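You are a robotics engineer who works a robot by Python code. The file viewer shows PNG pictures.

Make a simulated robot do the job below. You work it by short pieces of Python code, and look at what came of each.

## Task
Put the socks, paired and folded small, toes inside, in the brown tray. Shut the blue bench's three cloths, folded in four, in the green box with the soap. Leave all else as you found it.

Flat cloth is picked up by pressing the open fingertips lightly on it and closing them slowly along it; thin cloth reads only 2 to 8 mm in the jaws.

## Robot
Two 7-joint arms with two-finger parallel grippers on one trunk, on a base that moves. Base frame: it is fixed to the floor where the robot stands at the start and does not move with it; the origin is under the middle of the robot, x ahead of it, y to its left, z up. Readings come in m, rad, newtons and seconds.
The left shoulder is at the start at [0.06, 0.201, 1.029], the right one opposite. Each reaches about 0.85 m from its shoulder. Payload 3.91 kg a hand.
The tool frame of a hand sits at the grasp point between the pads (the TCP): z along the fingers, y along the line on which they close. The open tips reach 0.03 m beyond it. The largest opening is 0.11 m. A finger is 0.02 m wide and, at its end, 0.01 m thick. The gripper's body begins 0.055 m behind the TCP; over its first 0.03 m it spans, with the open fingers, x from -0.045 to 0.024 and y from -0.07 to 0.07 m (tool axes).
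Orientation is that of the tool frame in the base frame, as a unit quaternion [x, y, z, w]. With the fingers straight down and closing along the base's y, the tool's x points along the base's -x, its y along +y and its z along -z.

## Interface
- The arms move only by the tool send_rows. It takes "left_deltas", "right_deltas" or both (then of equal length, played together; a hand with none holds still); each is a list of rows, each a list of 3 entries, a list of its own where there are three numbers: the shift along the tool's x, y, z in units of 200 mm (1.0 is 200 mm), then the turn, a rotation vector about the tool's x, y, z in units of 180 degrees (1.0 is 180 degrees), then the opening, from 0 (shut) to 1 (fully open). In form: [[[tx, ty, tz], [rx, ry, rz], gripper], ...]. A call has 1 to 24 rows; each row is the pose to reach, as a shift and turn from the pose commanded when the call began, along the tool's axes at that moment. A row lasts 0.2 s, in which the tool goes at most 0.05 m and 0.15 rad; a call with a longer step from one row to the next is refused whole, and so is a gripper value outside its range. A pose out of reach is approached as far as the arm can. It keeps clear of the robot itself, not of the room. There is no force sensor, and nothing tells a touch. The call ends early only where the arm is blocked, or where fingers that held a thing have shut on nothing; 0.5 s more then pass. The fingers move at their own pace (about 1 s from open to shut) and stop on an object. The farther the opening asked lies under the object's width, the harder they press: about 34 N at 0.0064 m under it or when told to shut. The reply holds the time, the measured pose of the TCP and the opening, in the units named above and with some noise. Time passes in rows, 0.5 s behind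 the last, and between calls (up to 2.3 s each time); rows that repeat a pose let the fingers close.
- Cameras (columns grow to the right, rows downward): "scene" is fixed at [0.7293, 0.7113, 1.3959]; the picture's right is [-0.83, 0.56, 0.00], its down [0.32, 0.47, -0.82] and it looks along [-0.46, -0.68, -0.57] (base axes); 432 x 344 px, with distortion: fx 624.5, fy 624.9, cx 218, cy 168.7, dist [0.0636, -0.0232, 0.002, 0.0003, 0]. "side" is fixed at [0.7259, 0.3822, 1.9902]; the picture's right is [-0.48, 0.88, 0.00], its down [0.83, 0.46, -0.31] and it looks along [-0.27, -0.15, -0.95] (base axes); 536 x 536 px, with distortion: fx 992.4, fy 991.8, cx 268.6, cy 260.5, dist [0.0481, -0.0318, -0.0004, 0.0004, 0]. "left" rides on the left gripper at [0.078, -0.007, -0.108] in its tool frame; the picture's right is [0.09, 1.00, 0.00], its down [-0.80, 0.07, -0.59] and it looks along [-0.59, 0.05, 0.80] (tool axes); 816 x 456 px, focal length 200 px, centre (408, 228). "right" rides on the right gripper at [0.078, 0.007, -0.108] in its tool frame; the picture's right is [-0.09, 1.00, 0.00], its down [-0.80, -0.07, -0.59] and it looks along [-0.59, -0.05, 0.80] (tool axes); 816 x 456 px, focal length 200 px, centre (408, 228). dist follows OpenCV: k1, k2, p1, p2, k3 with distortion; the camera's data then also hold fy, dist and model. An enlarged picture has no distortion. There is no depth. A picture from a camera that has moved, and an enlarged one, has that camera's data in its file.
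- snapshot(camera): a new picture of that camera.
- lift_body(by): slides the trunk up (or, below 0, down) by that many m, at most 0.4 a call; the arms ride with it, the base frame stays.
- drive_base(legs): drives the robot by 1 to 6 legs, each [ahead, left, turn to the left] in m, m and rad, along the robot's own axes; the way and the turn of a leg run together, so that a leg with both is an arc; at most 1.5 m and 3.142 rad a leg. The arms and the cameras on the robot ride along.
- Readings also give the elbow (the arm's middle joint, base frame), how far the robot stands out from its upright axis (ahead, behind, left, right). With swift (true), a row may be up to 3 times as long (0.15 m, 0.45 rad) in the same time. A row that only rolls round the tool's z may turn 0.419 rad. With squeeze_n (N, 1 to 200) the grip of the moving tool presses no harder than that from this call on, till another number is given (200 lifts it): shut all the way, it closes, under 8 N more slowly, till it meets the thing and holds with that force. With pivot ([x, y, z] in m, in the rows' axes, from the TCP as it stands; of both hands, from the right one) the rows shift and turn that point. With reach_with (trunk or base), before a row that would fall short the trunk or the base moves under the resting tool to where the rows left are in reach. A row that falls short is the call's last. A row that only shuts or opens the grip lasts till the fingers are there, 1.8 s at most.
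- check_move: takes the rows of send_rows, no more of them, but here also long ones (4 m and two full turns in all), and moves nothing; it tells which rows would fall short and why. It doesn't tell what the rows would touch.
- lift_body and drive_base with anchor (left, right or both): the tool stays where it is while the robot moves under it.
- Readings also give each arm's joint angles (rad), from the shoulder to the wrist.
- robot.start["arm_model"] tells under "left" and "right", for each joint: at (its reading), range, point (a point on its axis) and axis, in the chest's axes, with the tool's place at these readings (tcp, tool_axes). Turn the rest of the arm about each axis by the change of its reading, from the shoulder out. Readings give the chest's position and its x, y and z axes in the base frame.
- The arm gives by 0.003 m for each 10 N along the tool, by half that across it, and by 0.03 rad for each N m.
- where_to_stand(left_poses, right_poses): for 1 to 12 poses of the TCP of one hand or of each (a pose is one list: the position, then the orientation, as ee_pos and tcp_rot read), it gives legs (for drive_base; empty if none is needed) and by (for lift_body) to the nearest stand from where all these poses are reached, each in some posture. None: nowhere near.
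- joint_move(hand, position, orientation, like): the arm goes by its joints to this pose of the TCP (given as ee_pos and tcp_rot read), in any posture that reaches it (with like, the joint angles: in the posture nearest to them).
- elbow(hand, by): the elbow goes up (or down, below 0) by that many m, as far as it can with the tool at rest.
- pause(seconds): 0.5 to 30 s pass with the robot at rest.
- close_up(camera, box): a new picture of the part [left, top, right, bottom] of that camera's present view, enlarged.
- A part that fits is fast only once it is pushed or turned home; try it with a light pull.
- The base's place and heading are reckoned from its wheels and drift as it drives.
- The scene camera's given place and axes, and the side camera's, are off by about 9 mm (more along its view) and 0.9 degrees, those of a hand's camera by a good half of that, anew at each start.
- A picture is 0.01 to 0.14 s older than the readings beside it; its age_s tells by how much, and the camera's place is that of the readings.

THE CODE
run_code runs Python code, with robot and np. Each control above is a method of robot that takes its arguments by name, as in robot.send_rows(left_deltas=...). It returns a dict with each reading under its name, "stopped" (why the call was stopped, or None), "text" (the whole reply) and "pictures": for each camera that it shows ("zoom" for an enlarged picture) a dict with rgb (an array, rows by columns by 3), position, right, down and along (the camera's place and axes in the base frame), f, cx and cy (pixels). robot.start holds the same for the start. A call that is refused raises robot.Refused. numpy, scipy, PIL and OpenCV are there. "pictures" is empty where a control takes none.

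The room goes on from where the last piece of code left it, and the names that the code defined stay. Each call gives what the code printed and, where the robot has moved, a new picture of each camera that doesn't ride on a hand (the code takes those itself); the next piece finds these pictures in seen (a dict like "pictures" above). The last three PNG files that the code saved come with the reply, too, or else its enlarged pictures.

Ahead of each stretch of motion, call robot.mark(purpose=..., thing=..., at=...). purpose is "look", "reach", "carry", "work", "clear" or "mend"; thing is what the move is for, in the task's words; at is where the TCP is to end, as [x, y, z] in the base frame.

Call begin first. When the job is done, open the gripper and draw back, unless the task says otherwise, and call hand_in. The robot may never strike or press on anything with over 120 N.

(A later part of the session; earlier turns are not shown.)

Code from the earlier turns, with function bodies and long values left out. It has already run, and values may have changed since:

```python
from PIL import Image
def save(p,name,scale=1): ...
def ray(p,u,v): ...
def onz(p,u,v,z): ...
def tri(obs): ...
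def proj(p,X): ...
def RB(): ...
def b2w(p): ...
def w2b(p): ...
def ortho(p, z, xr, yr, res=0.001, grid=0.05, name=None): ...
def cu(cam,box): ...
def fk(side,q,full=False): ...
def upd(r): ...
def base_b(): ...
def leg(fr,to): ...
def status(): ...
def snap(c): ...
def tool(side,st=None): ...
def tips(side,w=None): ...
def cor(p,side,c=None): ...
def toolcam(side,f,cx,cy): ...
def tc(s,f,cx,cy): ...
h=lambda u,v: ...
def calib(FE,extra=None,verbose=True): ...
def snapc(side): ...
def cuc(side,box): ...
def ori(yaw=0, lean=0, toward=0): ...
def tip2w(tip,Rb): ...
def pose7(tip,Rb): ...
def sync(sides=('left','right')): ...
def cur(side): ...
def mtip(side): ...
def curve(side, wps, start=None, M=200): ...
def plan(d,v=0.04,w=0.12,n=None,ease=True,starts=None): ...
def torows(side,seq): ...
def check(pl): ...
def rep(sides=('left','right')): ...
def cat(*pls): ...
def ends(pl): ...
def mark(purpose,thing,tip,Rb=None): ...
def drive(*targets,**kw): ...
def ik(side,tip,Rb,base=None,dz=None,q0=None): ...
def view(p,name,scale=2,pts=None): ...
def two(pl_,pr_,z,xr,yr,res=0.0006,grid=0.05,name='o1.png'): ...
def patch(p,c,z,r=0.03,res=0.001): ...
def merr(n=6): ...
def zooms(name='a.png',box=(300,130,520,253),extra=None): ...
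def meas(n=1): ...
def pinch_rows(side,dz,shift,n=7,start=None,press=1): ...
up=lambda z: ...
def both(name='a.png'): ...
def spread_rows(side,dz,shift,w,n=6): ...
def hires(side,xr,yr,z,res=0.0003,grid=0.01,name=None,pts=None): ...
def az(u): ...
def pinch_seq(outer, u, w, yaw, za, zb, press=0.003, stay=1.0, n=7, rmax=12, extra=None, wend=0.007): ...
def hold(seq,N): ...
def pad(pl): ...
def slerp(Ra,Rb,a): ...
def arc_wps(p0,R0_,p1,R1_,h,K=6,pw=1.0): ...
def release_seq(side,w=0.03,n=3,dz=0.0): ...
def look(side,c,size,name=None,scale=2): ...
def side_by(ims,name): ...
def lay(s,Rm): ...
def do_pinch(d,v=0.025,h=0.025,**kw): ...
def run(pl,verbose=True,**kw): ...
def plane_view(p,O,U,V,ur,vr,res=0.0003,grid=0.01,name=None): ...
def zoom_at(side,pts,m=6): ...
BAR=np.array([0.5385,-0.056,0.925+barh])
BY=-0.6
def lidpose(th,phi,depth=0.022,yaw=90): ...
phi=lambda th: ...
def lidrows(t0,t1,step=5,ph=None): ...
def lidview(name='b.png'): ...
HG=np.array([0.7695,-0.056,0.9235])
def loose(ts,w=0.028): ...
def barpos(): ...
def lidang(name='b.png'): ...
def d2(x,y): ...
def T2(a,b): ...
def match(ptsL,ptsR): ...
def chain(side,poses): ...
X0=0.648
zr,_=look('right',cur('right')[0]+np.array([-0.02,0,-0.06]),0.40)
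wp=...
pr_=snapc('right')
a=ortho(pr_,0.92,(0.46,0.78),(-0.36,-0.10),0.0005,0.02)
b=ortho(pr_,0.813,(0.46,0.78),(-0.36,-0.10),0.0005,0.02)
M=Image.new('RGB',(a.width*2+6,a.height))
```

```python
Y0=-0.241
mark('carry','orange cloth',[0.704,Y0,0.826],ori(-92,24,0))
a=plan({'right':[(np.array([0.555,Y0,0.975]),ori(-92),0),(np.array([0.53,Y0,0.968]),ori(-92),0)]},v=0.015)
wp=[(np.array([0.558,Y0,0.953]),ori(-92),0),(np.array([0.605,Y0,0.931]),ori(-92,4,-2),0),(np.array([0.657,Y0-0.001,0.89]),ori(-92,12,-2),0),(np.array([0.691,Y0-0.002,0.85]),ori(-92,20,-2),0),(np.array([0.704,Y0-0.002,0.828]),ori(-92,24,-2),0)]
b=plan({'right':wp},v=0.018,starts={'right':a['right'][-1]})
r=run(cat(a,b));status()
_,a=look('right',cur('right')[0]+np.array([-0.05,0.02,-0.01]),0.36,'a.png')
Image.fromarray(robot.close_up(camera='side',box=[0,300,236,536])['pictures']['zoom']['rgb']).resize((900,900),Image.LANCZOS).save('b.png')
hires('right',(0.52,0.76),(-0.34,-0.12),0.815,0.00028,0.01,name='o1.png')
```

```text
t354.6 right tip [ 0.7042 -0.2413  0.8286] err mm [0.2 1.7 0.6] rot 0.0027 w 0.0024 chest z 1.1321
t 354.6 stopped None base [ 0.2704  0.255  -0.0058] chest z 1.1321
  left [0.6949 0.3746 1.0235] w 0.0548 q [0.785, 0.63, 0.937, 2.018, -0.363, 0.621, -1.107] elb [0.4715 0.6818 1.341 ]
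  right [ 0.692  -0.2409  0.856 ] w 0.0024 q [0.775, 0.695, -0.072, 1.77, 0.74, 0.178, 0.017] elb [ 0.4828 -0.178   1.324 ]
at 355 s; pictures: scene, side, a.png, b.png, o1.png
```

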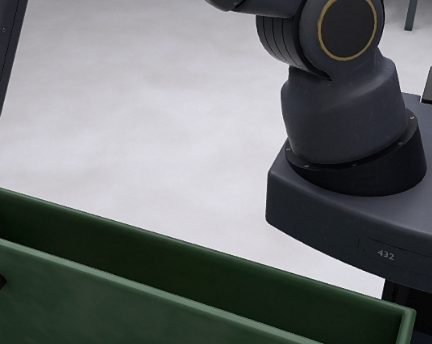

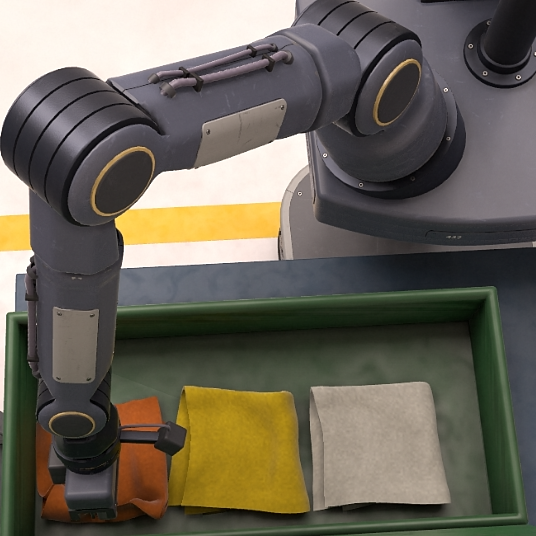

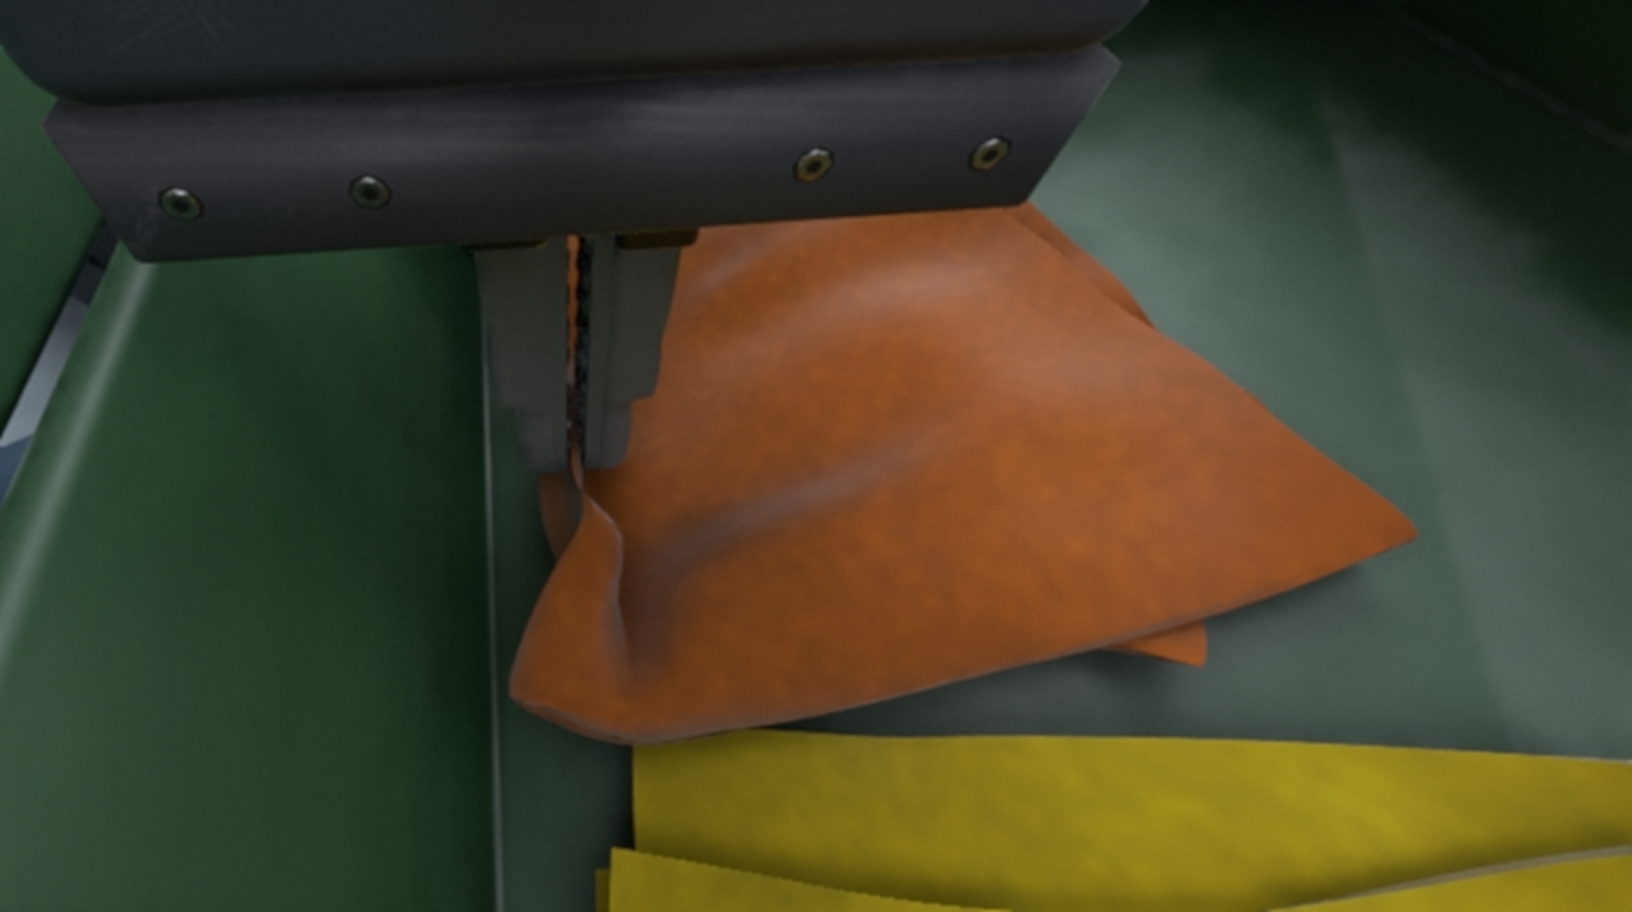

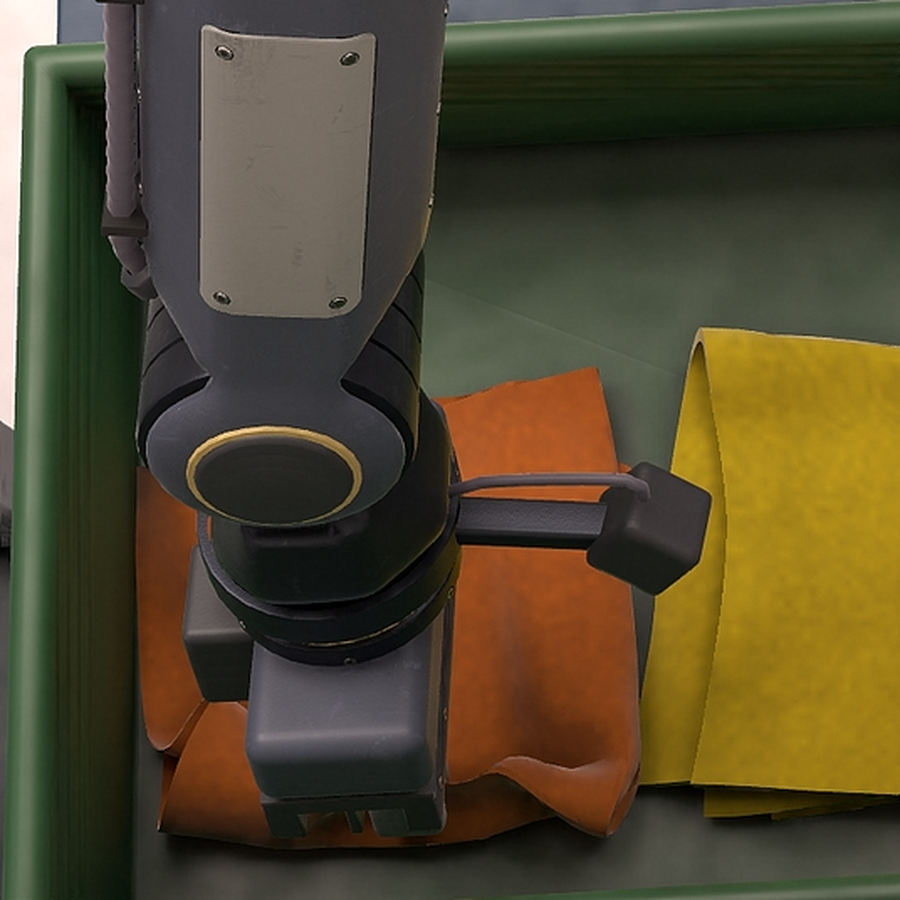

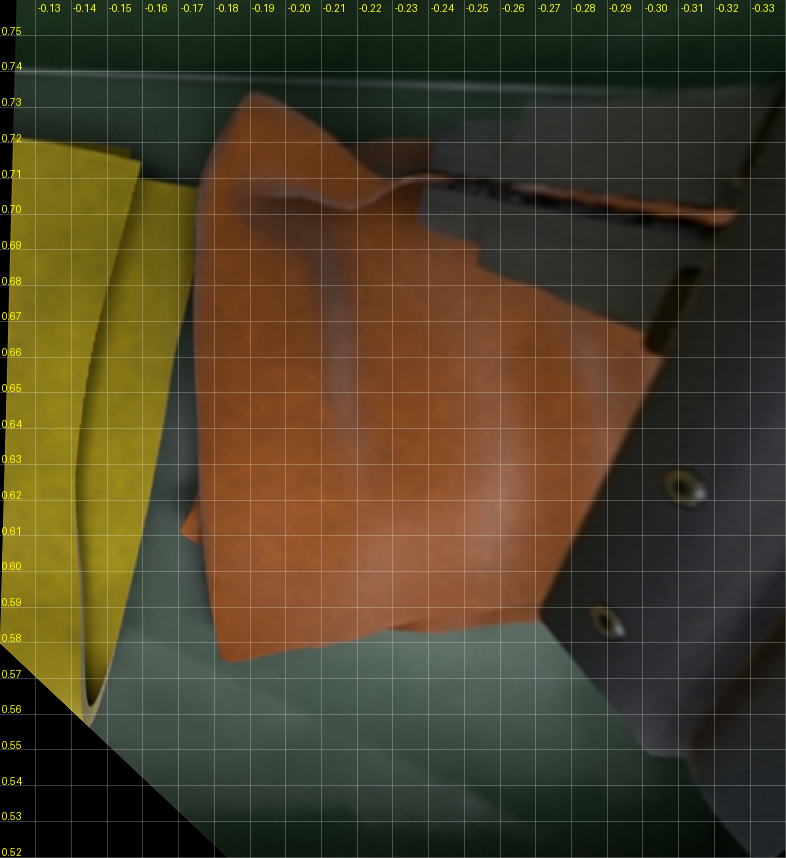

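```python
mark('mend','orange cloth',[0.53,Y0,0.98])
wp=[(np.array([0.692,Y0-0.001,0.875]),ori(-92,18,-2),0),(np.array([0.655,Y0,0.935]),ori(-92,10,-2),0),(np.array([0.60,Y0,0.978]),ori(-92,0,-2),0),(np.array([0.528,Y0,0.982]),ori(-92,8,178),0)]
r=run(plan({'right':wp},v=0.022));status()
zr,a=look('right',cur('right')[0]+np.array([0.02,0.03,-0.07]),0.34,'a.png')
zs_=robot.close_up(camera='side',box=[0,270,200,470])['pictures']['zoom']
Image.fromarray(zs_['rgb']).resize((1072,1072),Image.LANCZOS).save('b.png')
sc=robot.close_up(camera='scene',box=[0,150,150,270])['pictures']['zoom']
Image.fromarray(sc['rgb']).resize((864,688),Image.LANCZOS).save('c.png')
```

```text
t357.9 right tip [ 0.5274 -0.2382  0.9823] err mm [-0.6  2.8  0.3] rot 0.0031 w 0.0024 chest z 1.1323
t 357.9 stopped None base [ 0.2704  0.255  -0.0058] chest z 1.1323
  left [0.6949 0.3749 1.0235] w 0.0548 q [0.785, 0.632, 0.937, 2.016, -0.365, 0.621, -1.107] elb [0.472  0.6827 1.341 ]
  right [ 0.5315 -0.2384  1.012 ] w 0.0024 q [-0.059, 0.34, -1.068, 1.89, -0.016, 0.878, 0.679] elb [ 0.4414 -0.0498  1.434 ]
at 359 s; pictures: scene, side, a.png, b.png, c.png
```

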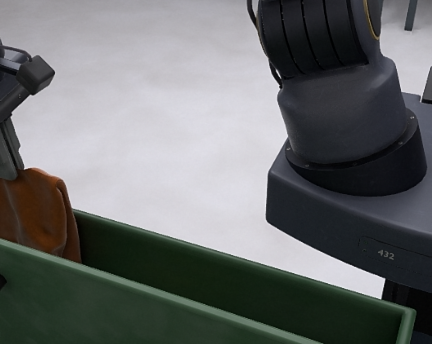

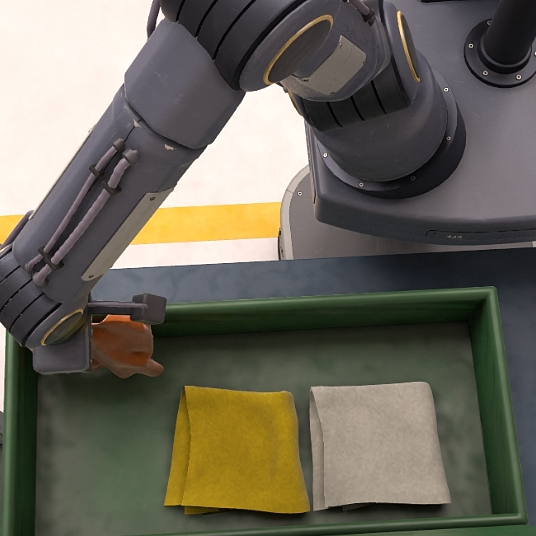

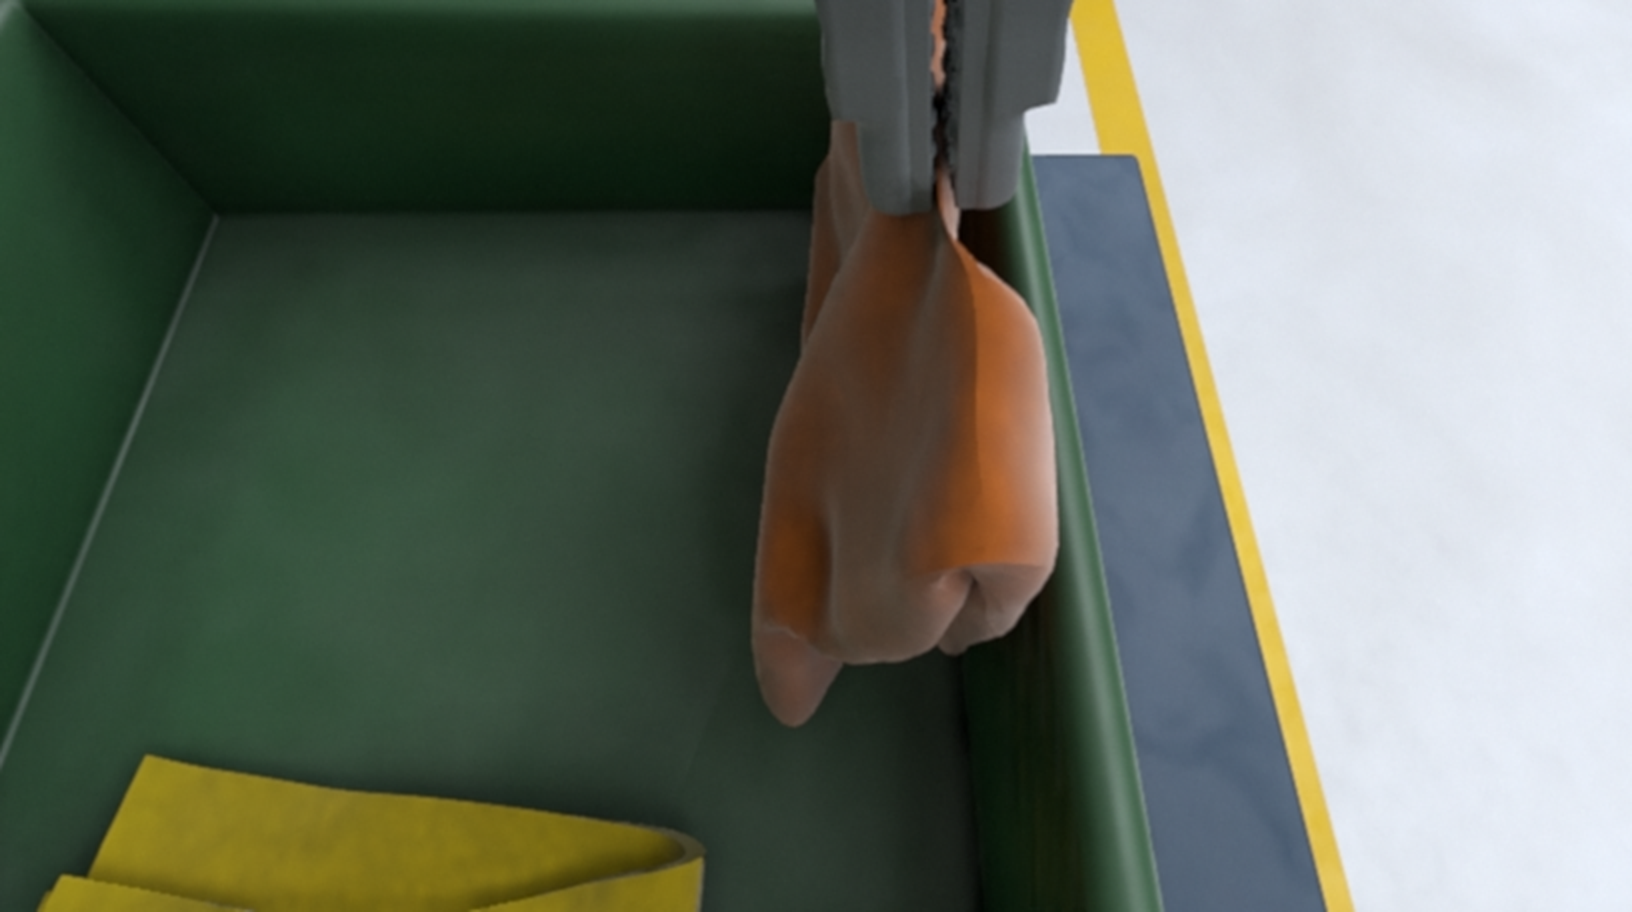

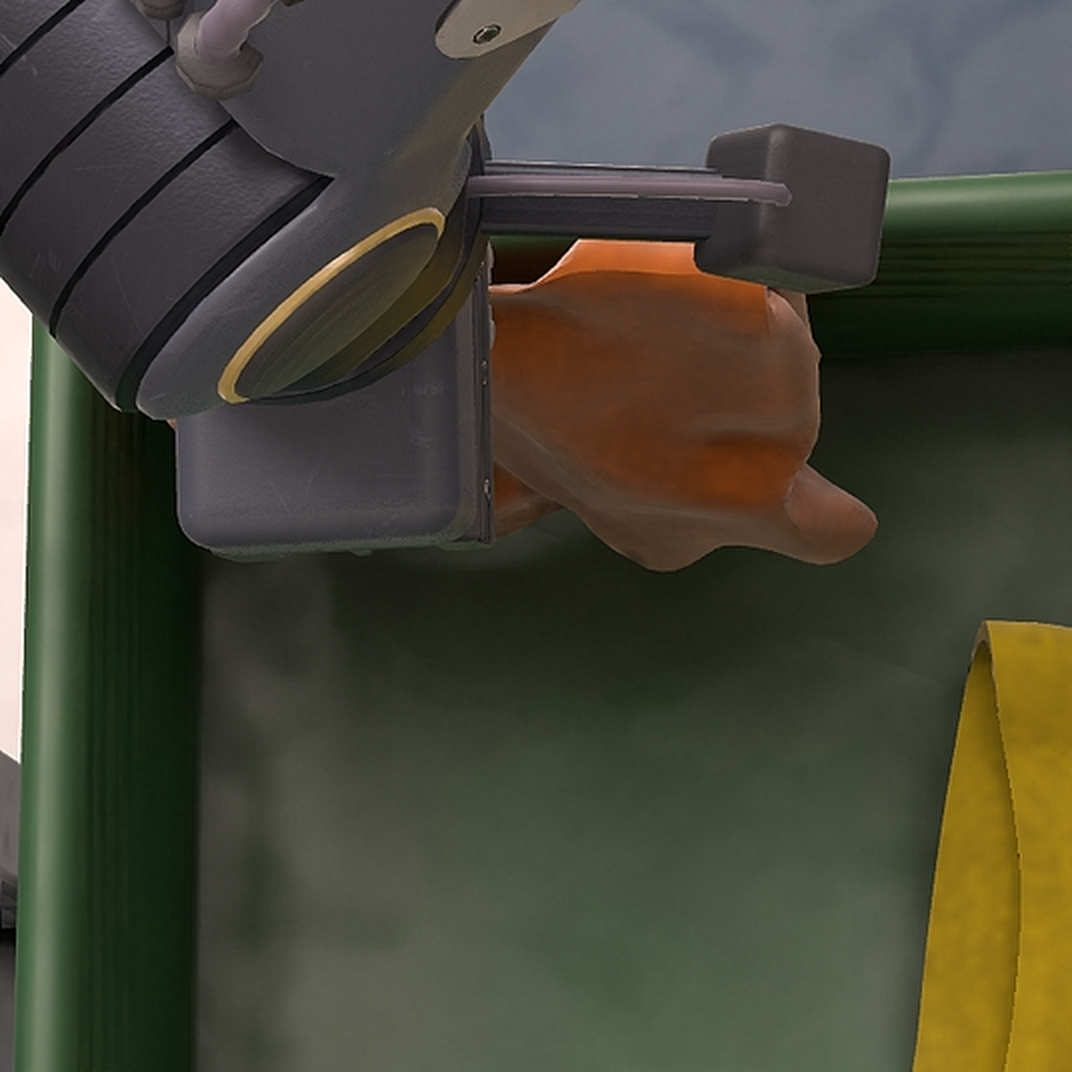

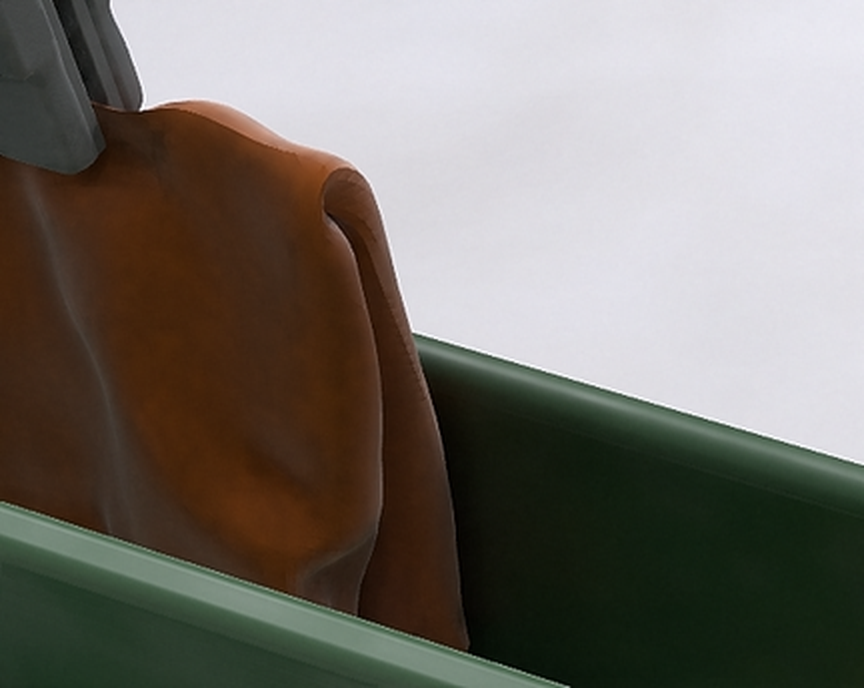

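```python
print(zs_['rgb'].shape)
H,W_=zs_['rgb'].shape[:2]
def s2(x,y): return ((x+0.5)*W_/1072-0.5,(y+0.5)*H/1072-0.5)
ref=w2b(onz(zr,*d2(704,852),0.828));print('ref by hand cam',ref,'by side',w2b(onz(zs_,*s2(985,622),0.828)))
off=np.array(proj(zs_,b2w(ref))[0])-np.array(s2(985,622));print(off)
X,res=tri([(zr,*d2(793,726)),(zs_,*(np.array(s2(878,520))+off))]);print(w2b(X),res)
for z in (0.82,0.835,0.85): print(z,w2b(onz(zr,*d2(793,726),z)),w2b(onz(zs_,*(np.array(s2(878,520))+off),z)),w2b(onz(zs_,*(np.array(s2(665,570))+off),z)),w2b(onz(zr,*d2(950,655),z)))
```

```text
(536, 536, 3)
ref by hand cam [ 0.5728 -0.1463  0.828 ] by side [ 0.5931 -0.147   0.828 ]
[  0.4794 -45.4117]
[ 0.552  -0.1677  0.8435] [0.0002, 0.0002]
0.82 [ 0.5513 -0.1686  0.82  ] [ 0.5466 -0.1702  0.82  ] [ 0.5554 -0.218   0.82  ] [ 0.5087 -0.18    0.82  ]
0.835 [ 0.5517 -0.1679  0.835 ] [ 0.5501 -0.1688  0.835 ] [ 0.5588 -0.216   0.835 ] [ 0.5112 -0.1787  0.835 ]
0.85 [ 0.5521 -0.1672  0.85  ] [ 0.5535 -0.1673  0.85  ] [ 0.5622 -0.2139  0.85  ] [ 0.5137 -0.1774  0.85  ]
at 359 s; pictures: none, as the robot has not moved
```

```python
mark('carry','orange cloth',[0.703,Y0,0.828],ori(-92,24,-2))
wp=[(np.array([0.532,Y0,0.957]),ori(-92,8,178),0),(np.array([0.545,Y0,0.938]),ori(-92,8,178),0),(np.array([0.577,Y0,0.922]),ori(-92,6,178),0),(np.array([0.622,Y0,0.898]),ori(-92,1,178),0),(np.array([0.667,Y0-0.001,0.863]),ori(-92,12,-2),0),(np.array([0.692,Y0-0.002,0.838]),ori(-92,20,-2),0),(np.array([0.703,Y0-0.002,0.828]),ori(-92,23,-2),0)]
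r=run(plan({'right':wp},v=0.016,w=0.08));status()
_,a=look('right',cur('right')[0]+np.array([-0.05,0.02,-0.01]),0.36,'a.png')
Image.fromarray(robot.close_up(camera='side',box=[0,300,236,536])['pictures']['zoom']['rgb']).resize((900,900),Image.LANCZOS).save('b.png')
hires('right',(0.52,0.76),(-0.34,-0.12),0.815,0.00028,0.01,name='o1.png')
```

```text
t362.3 right tip [ 0.7028 -0.2413  0.8285] err mm [-0.2  1.7  0.5] rot 0.0012 w 0.0024 chest z 1.1323
t 362.3 stopped None base [ 0.2704  0.255  -0.0058] chest z 1.1323
  left [0.6949 0.3746 1.0236] w 0.0548 q [0.785, 0.63, 0.937, 2.018, -0.365, 0.621, -1.107] elb [0.4715 0.6818 1.341 ]
  right [ 0.6911 -0.2409  0.8561] w 0.0024 q [0.754, 0.695, -0.091, 1.765, 0.665, 0.188, 0.098] elb [ 0.4858 -0.1752  1.326 ]
at 362 s; pictures: scene, side, a.png, b.png, o1.png
```

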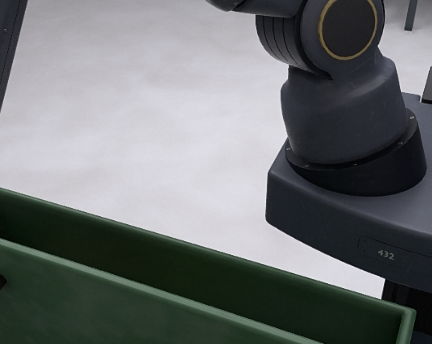

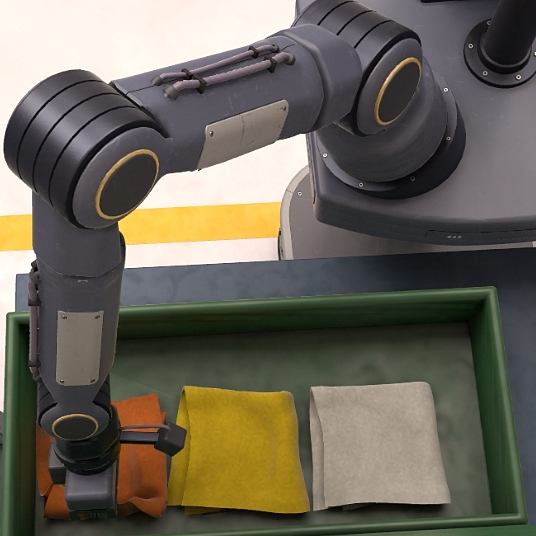

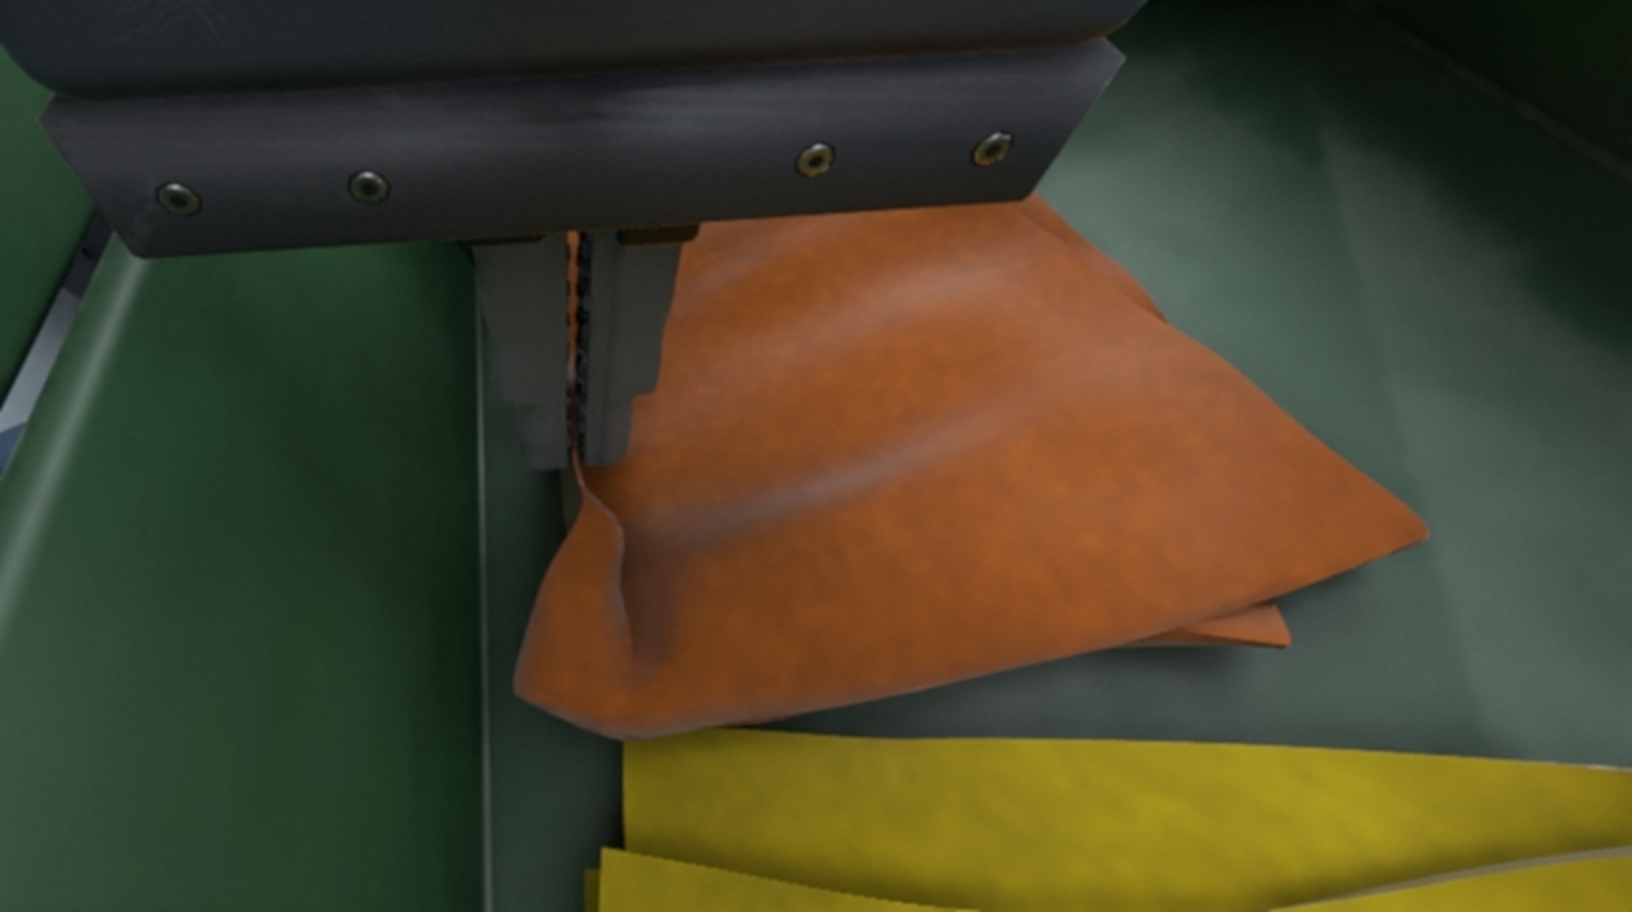

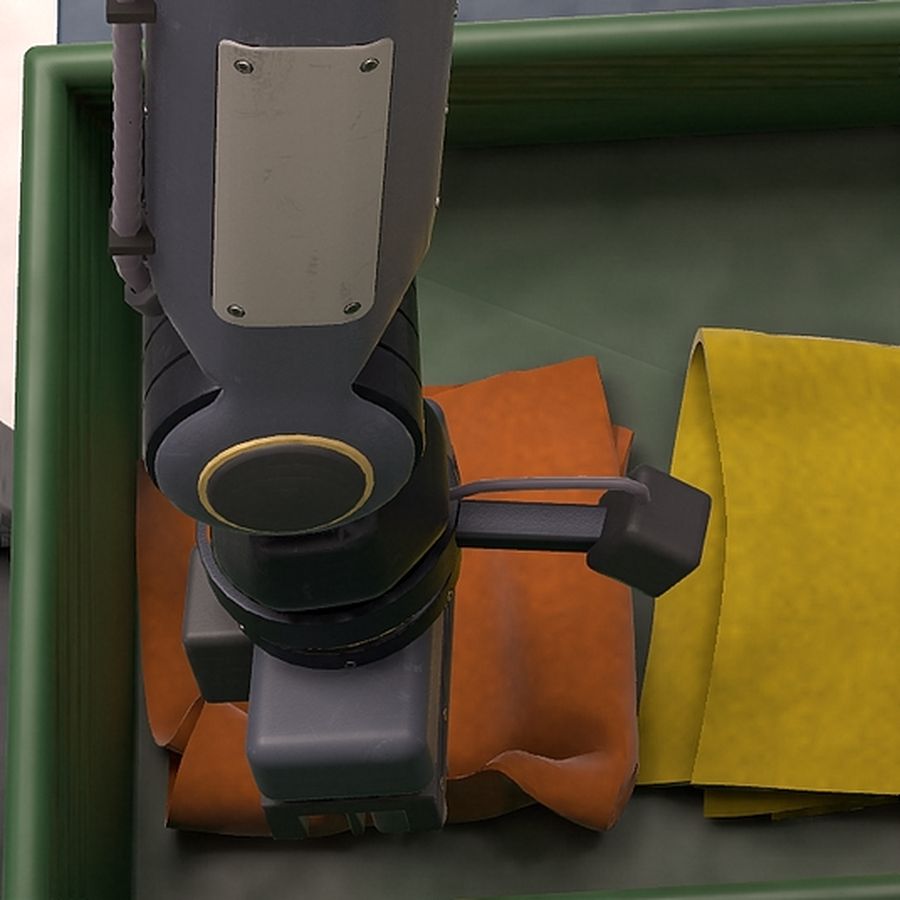

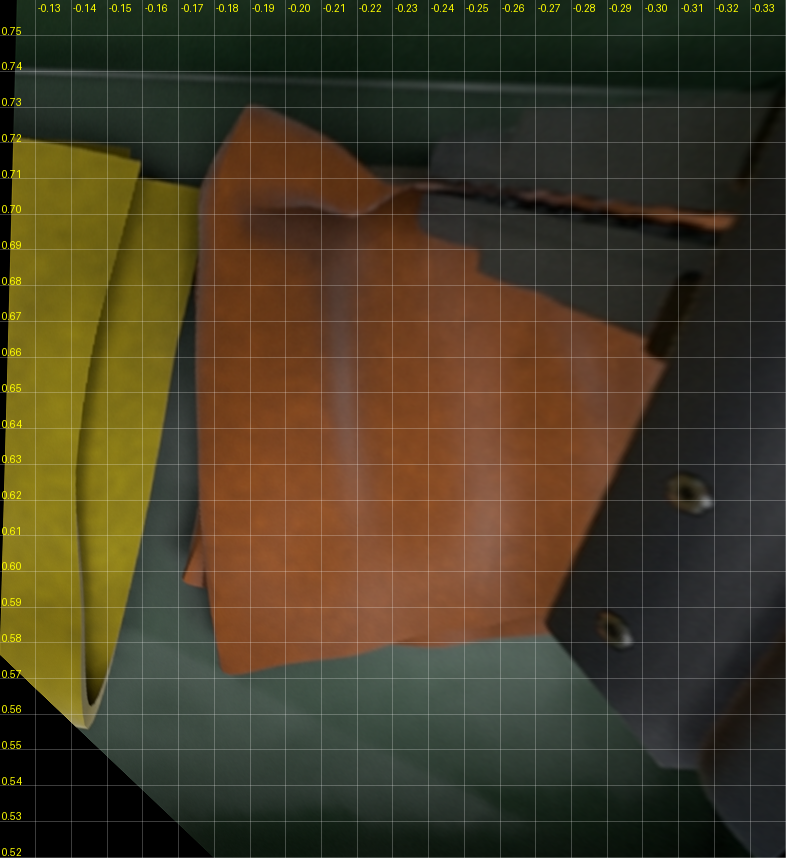

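```python
p,Rb=cur('right')
mark('clear','orange cloth',[0.64,-0.245,1.0])
rel=[(p+np.array([0,0,0.001]),Rb,0.012),(p+np.array([0,0,0.003]),Rb,0.02),(p+np.array([0,0,0.006]),Rb,0.022),(p+np.array([0,0,0.009]),Rb,0.022)]
b=plan({'right':[(p+np.array([-0.001,0,0.04]),Rb,0.022),(np.array([0.675,-0.243,0.93]),ori(-80,12,-2),0.026),(np.array([0.64,-0.245,1.0]),ori(-30),0.028)]},v=0.03,w=0.13,starts={'right':rel[-1]})
r=run(cat({'right':rel},b));status()
_,a=look('right',(0.65,-0.245,0.82),0.36,'a.png')
Image.fromarray(robot.close_up(camera='side',box=[0,300,236,536])['pictures']['zoom']['rgb']).resize((900,900),Image.LANCZOS).save('b.png')
hires('right',(0.52,0.76),(-0.34,-0.12),0.817,0.00028,0.01,name='o1.png')
```

```text
t366.4 right tip [ 0.6393 -0.2425  1.0004] err mm [-0.7  2.5  0.4] rot 0.0077 w 0.0274 chest z 1.1323
t 366.4 stopped None base [ 0.2704  0.255  -0.0058] chest z 1.1323
  left [0.6948 0.3748 1.0235] w 0.0548 q [0.785, 0.63, 0.937, 2.018, -0.365, 0.621, -1.107] elb [0.472  0.6827 1.341 ]
  right [ 0.6392 -0.2426  1.0304] w 0.0274 q [0.26, 0.353, -0.524, 1.656, -0.096, 0.941, -0.173] elb [ 0.4419 -0.083   1.42  ]
at 366 s; pictures: scene, side, a.png, b.png, o1.png
```

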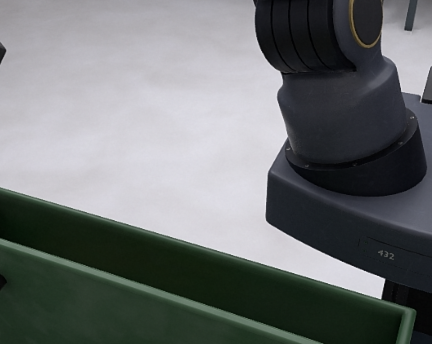

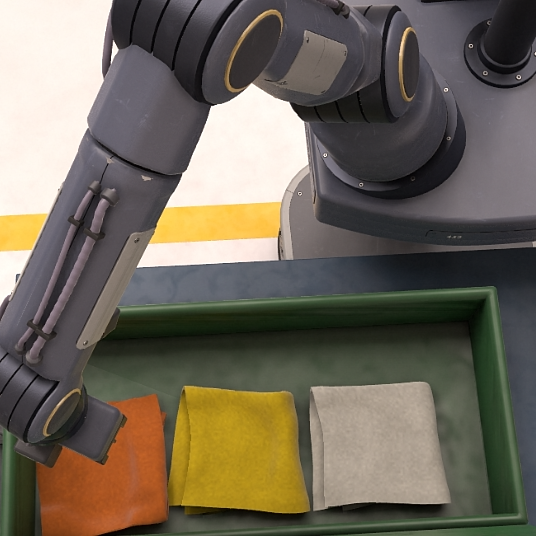

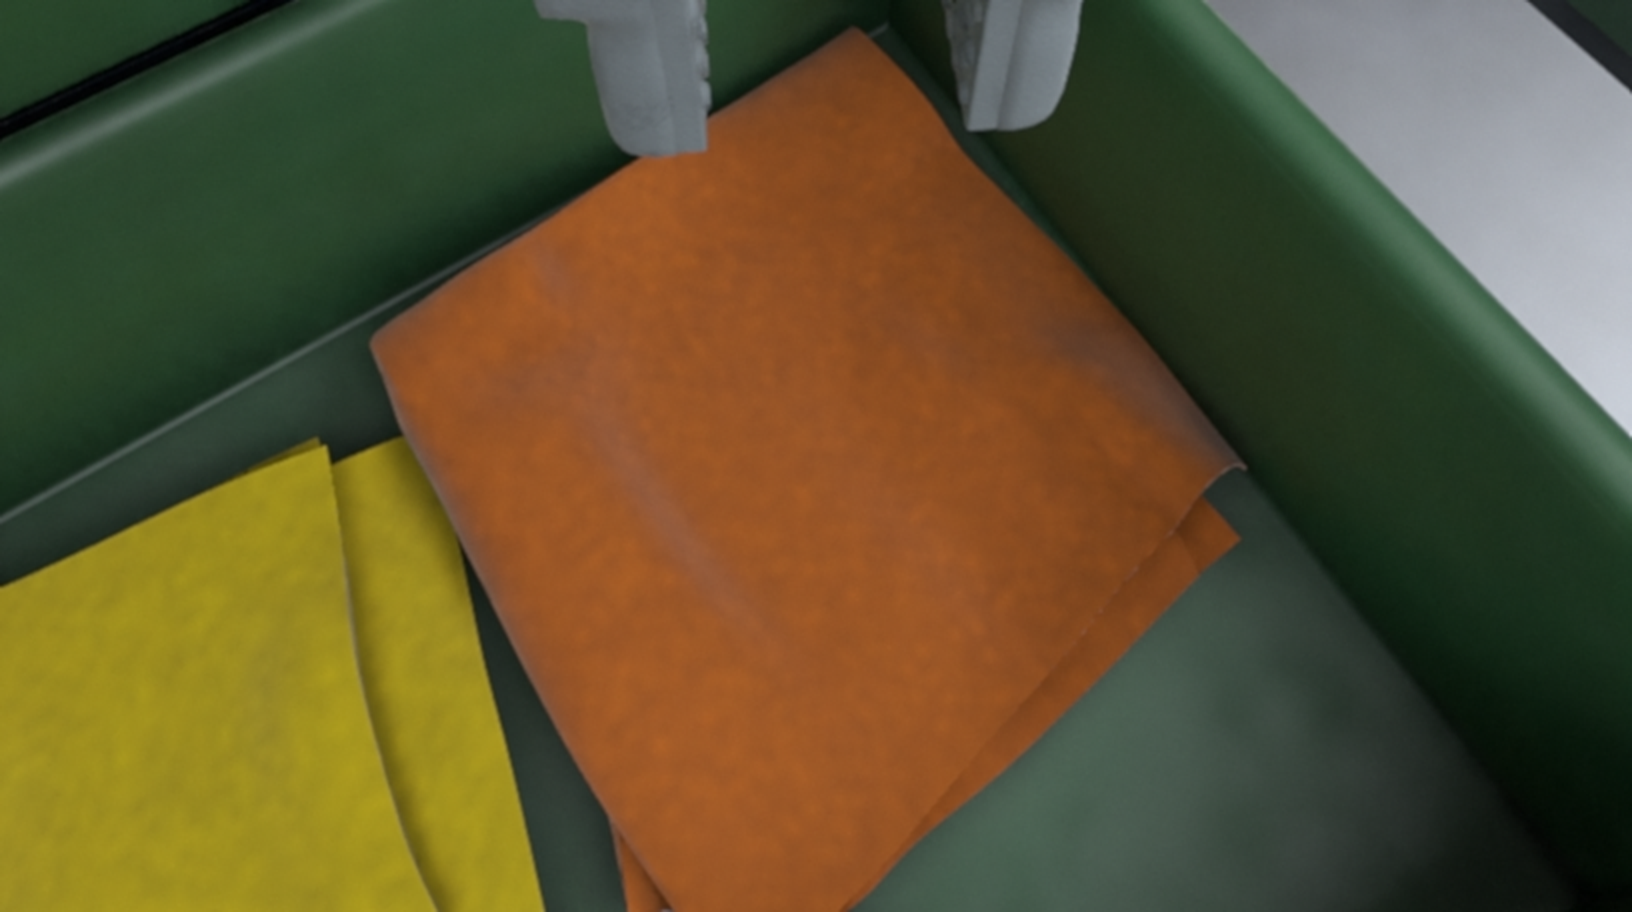

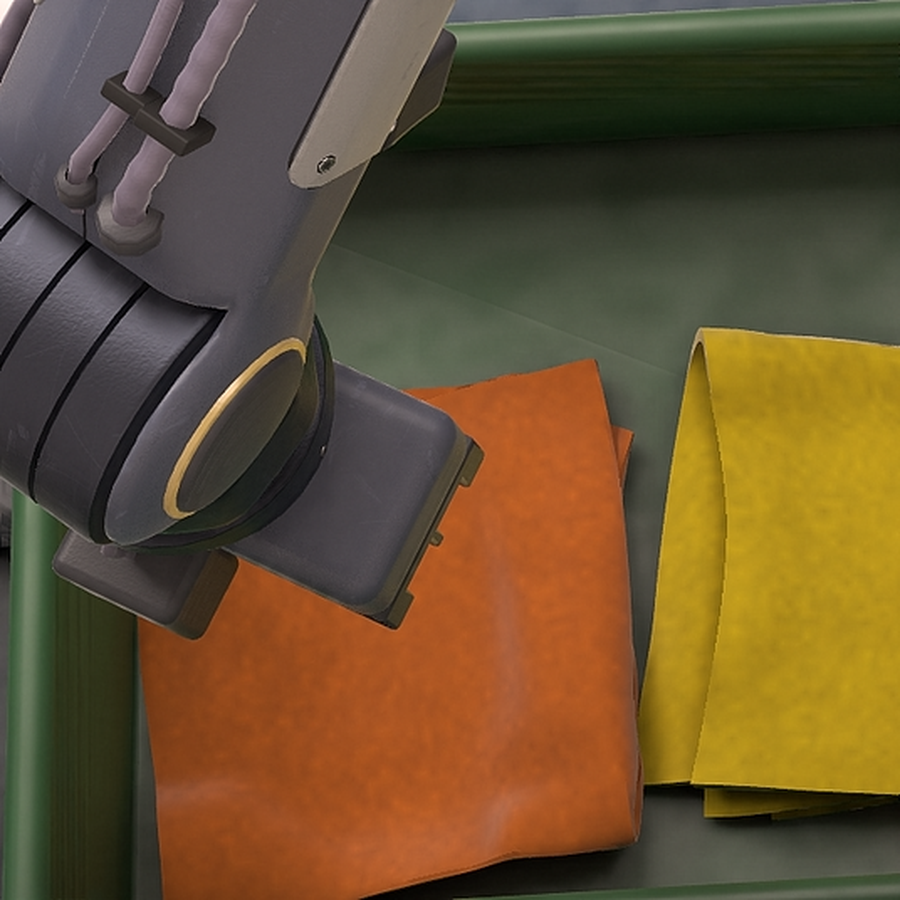

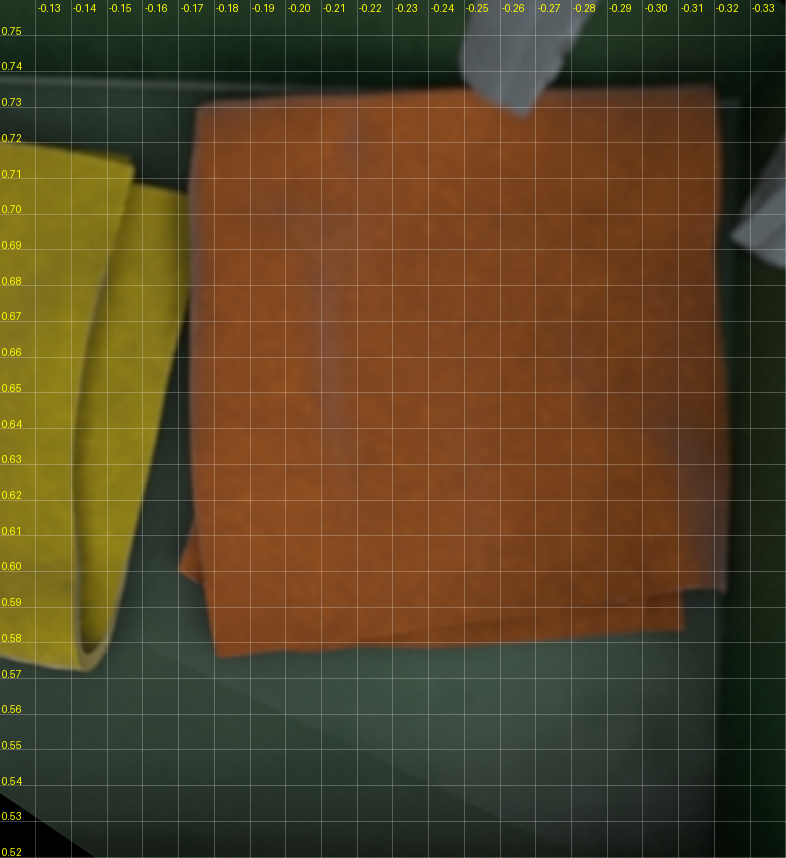

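```python
Rp=ori(-92,37,-92);Tp=np.array([0.655,-0.088,0.8365])
mark('carry','soap',Tp,Rp)
pl=plan({'left':[(np.array([0.66,0.17,0.995]),ori(-88,37,-88),0),(np.array([0.655,-0.02,0.965]),Rp,0),(np.array([0.655,-0.082,0.90]),Rp,0),(Tp+up(0.018),Rp,0)],
         'right':[(np.array([0.635,-0.25,1.06]),ori(20),0.028),(np.array([0.635,-0.25,1.11]),ori(62),0.028),(np.array([0.64,-0.245,1.14]),ori(83),0.028),(np.array([0.645,-0.24,1.15]),ori(88),0.028)]},v=0.04,w=0.135)
r=run(pl)
r=run(plan({'left':[(Tp,Rp,0)]},v=0.007));status()
view(snapc('left'),'a.png')
Image.fromarray(robot.close_up(camera='side',box=[120,320,380,536])['pictures']['zoom']['rgb']).resize((900,900),Image.LANCZOS).save('b.png')
```

```text
t371.2 left tip [ 0.6553 -0.0874  0.855 ] err mm [0.3 0.6 0.5] rot 0.0019 w 0.0548 chest z 1.1323
 t371.2 right tip [ 0.6446 -0.2382  1.1501] err mm [-0.4  1.8  0.1] rot 0.0045 w 0.0274 chest z 1.1323
 t372.4 left tip [ 0.6556 -0.088   0.8391] err mm [0.6 0.  2.6] rot 0.0064 w 0.0548 chest z 1.1324
t 372.4 stopped None base [ 0.2704  0.255  -0.0058] chest z 1.1324
  left [ 0.6562 -0.0698  0.863 ] w 0.0548 q [-0.541, 1.497, 0.426, 1.243, -0.553, 0.304, -0.534] elb [0.6188 0.3015 1.215 ]
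  right [ 0.6444 -0.2381  1.1803] w 0.0274 q [0.356, 0.159, -0.209, 1.401, -0.264, 1.4, -2.079] elb [ 0.379  -0.0781  1.44  ]
at 372 s; pictures: scene, side, a.png, b.png
```

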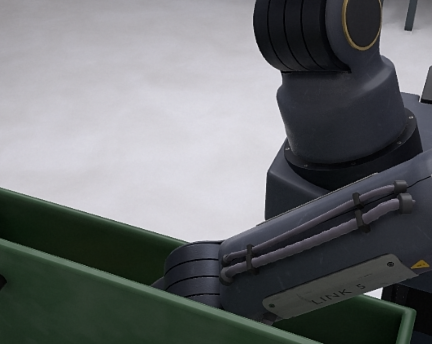

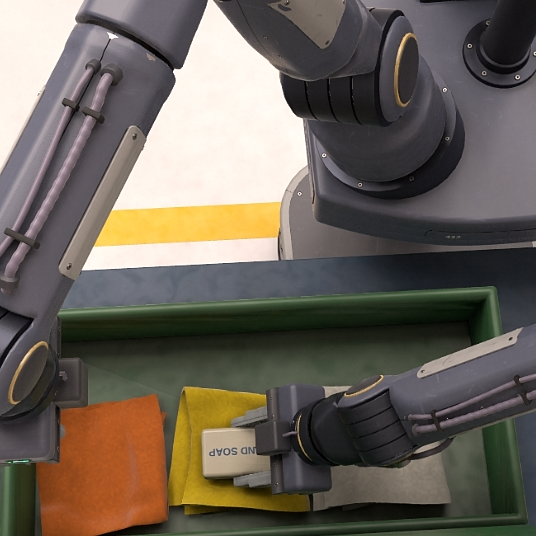

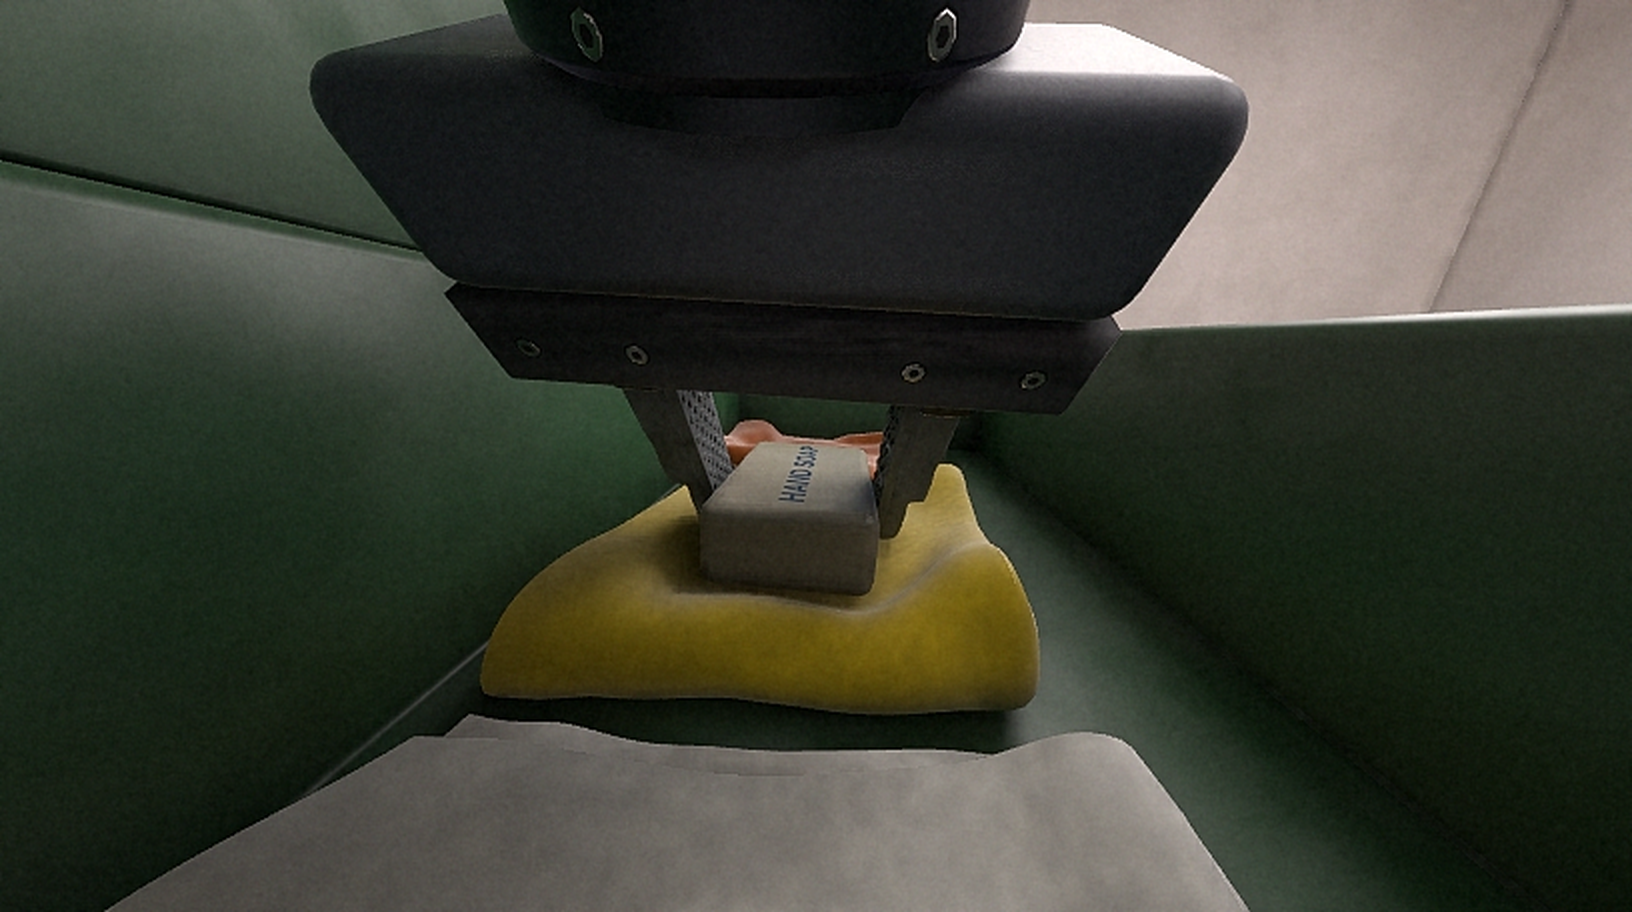

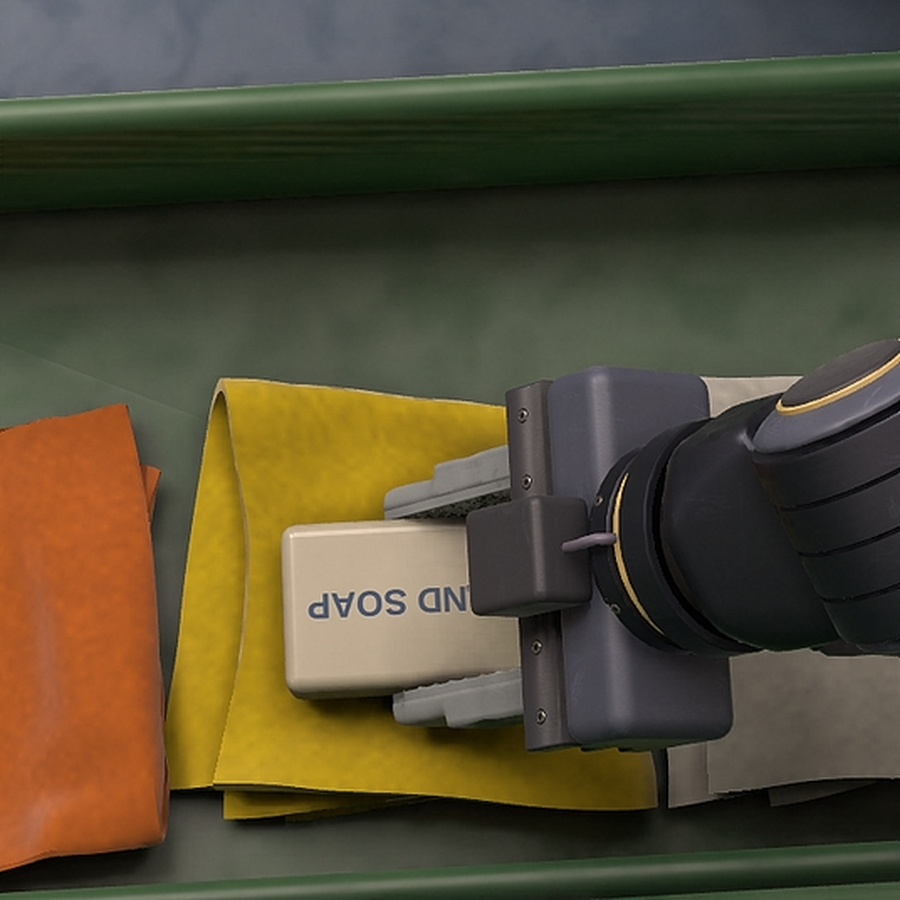

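```python
import inspect
print(HG,BAR,BY)
status()
```

```text
[ 0.7695 -0.056   0.9235] [ 0.5385 -0.056   0.9675] -0.6
t 372.4 stopped None base [ 0.2704  0.255  -0.0058] chest z 1.1324
  left [ 0.6562 -0.0698  0.863 ] w 0.0548 q [-0.541, 1.497, 0.426, 1.243, -0.553, 0.304, -0.534] elb [0.6188 0.3015 1.215 ]
  right [ 0.6444 -0.2381  1.1803] w 0.0274 q [0.356, 0.159, -0.209, 1.401, -0.264, 1.4, -2.079] elb [ 0.379  -0.0781  1.44  ]
at 372 s; pictures: none, as the robot has not moved
```

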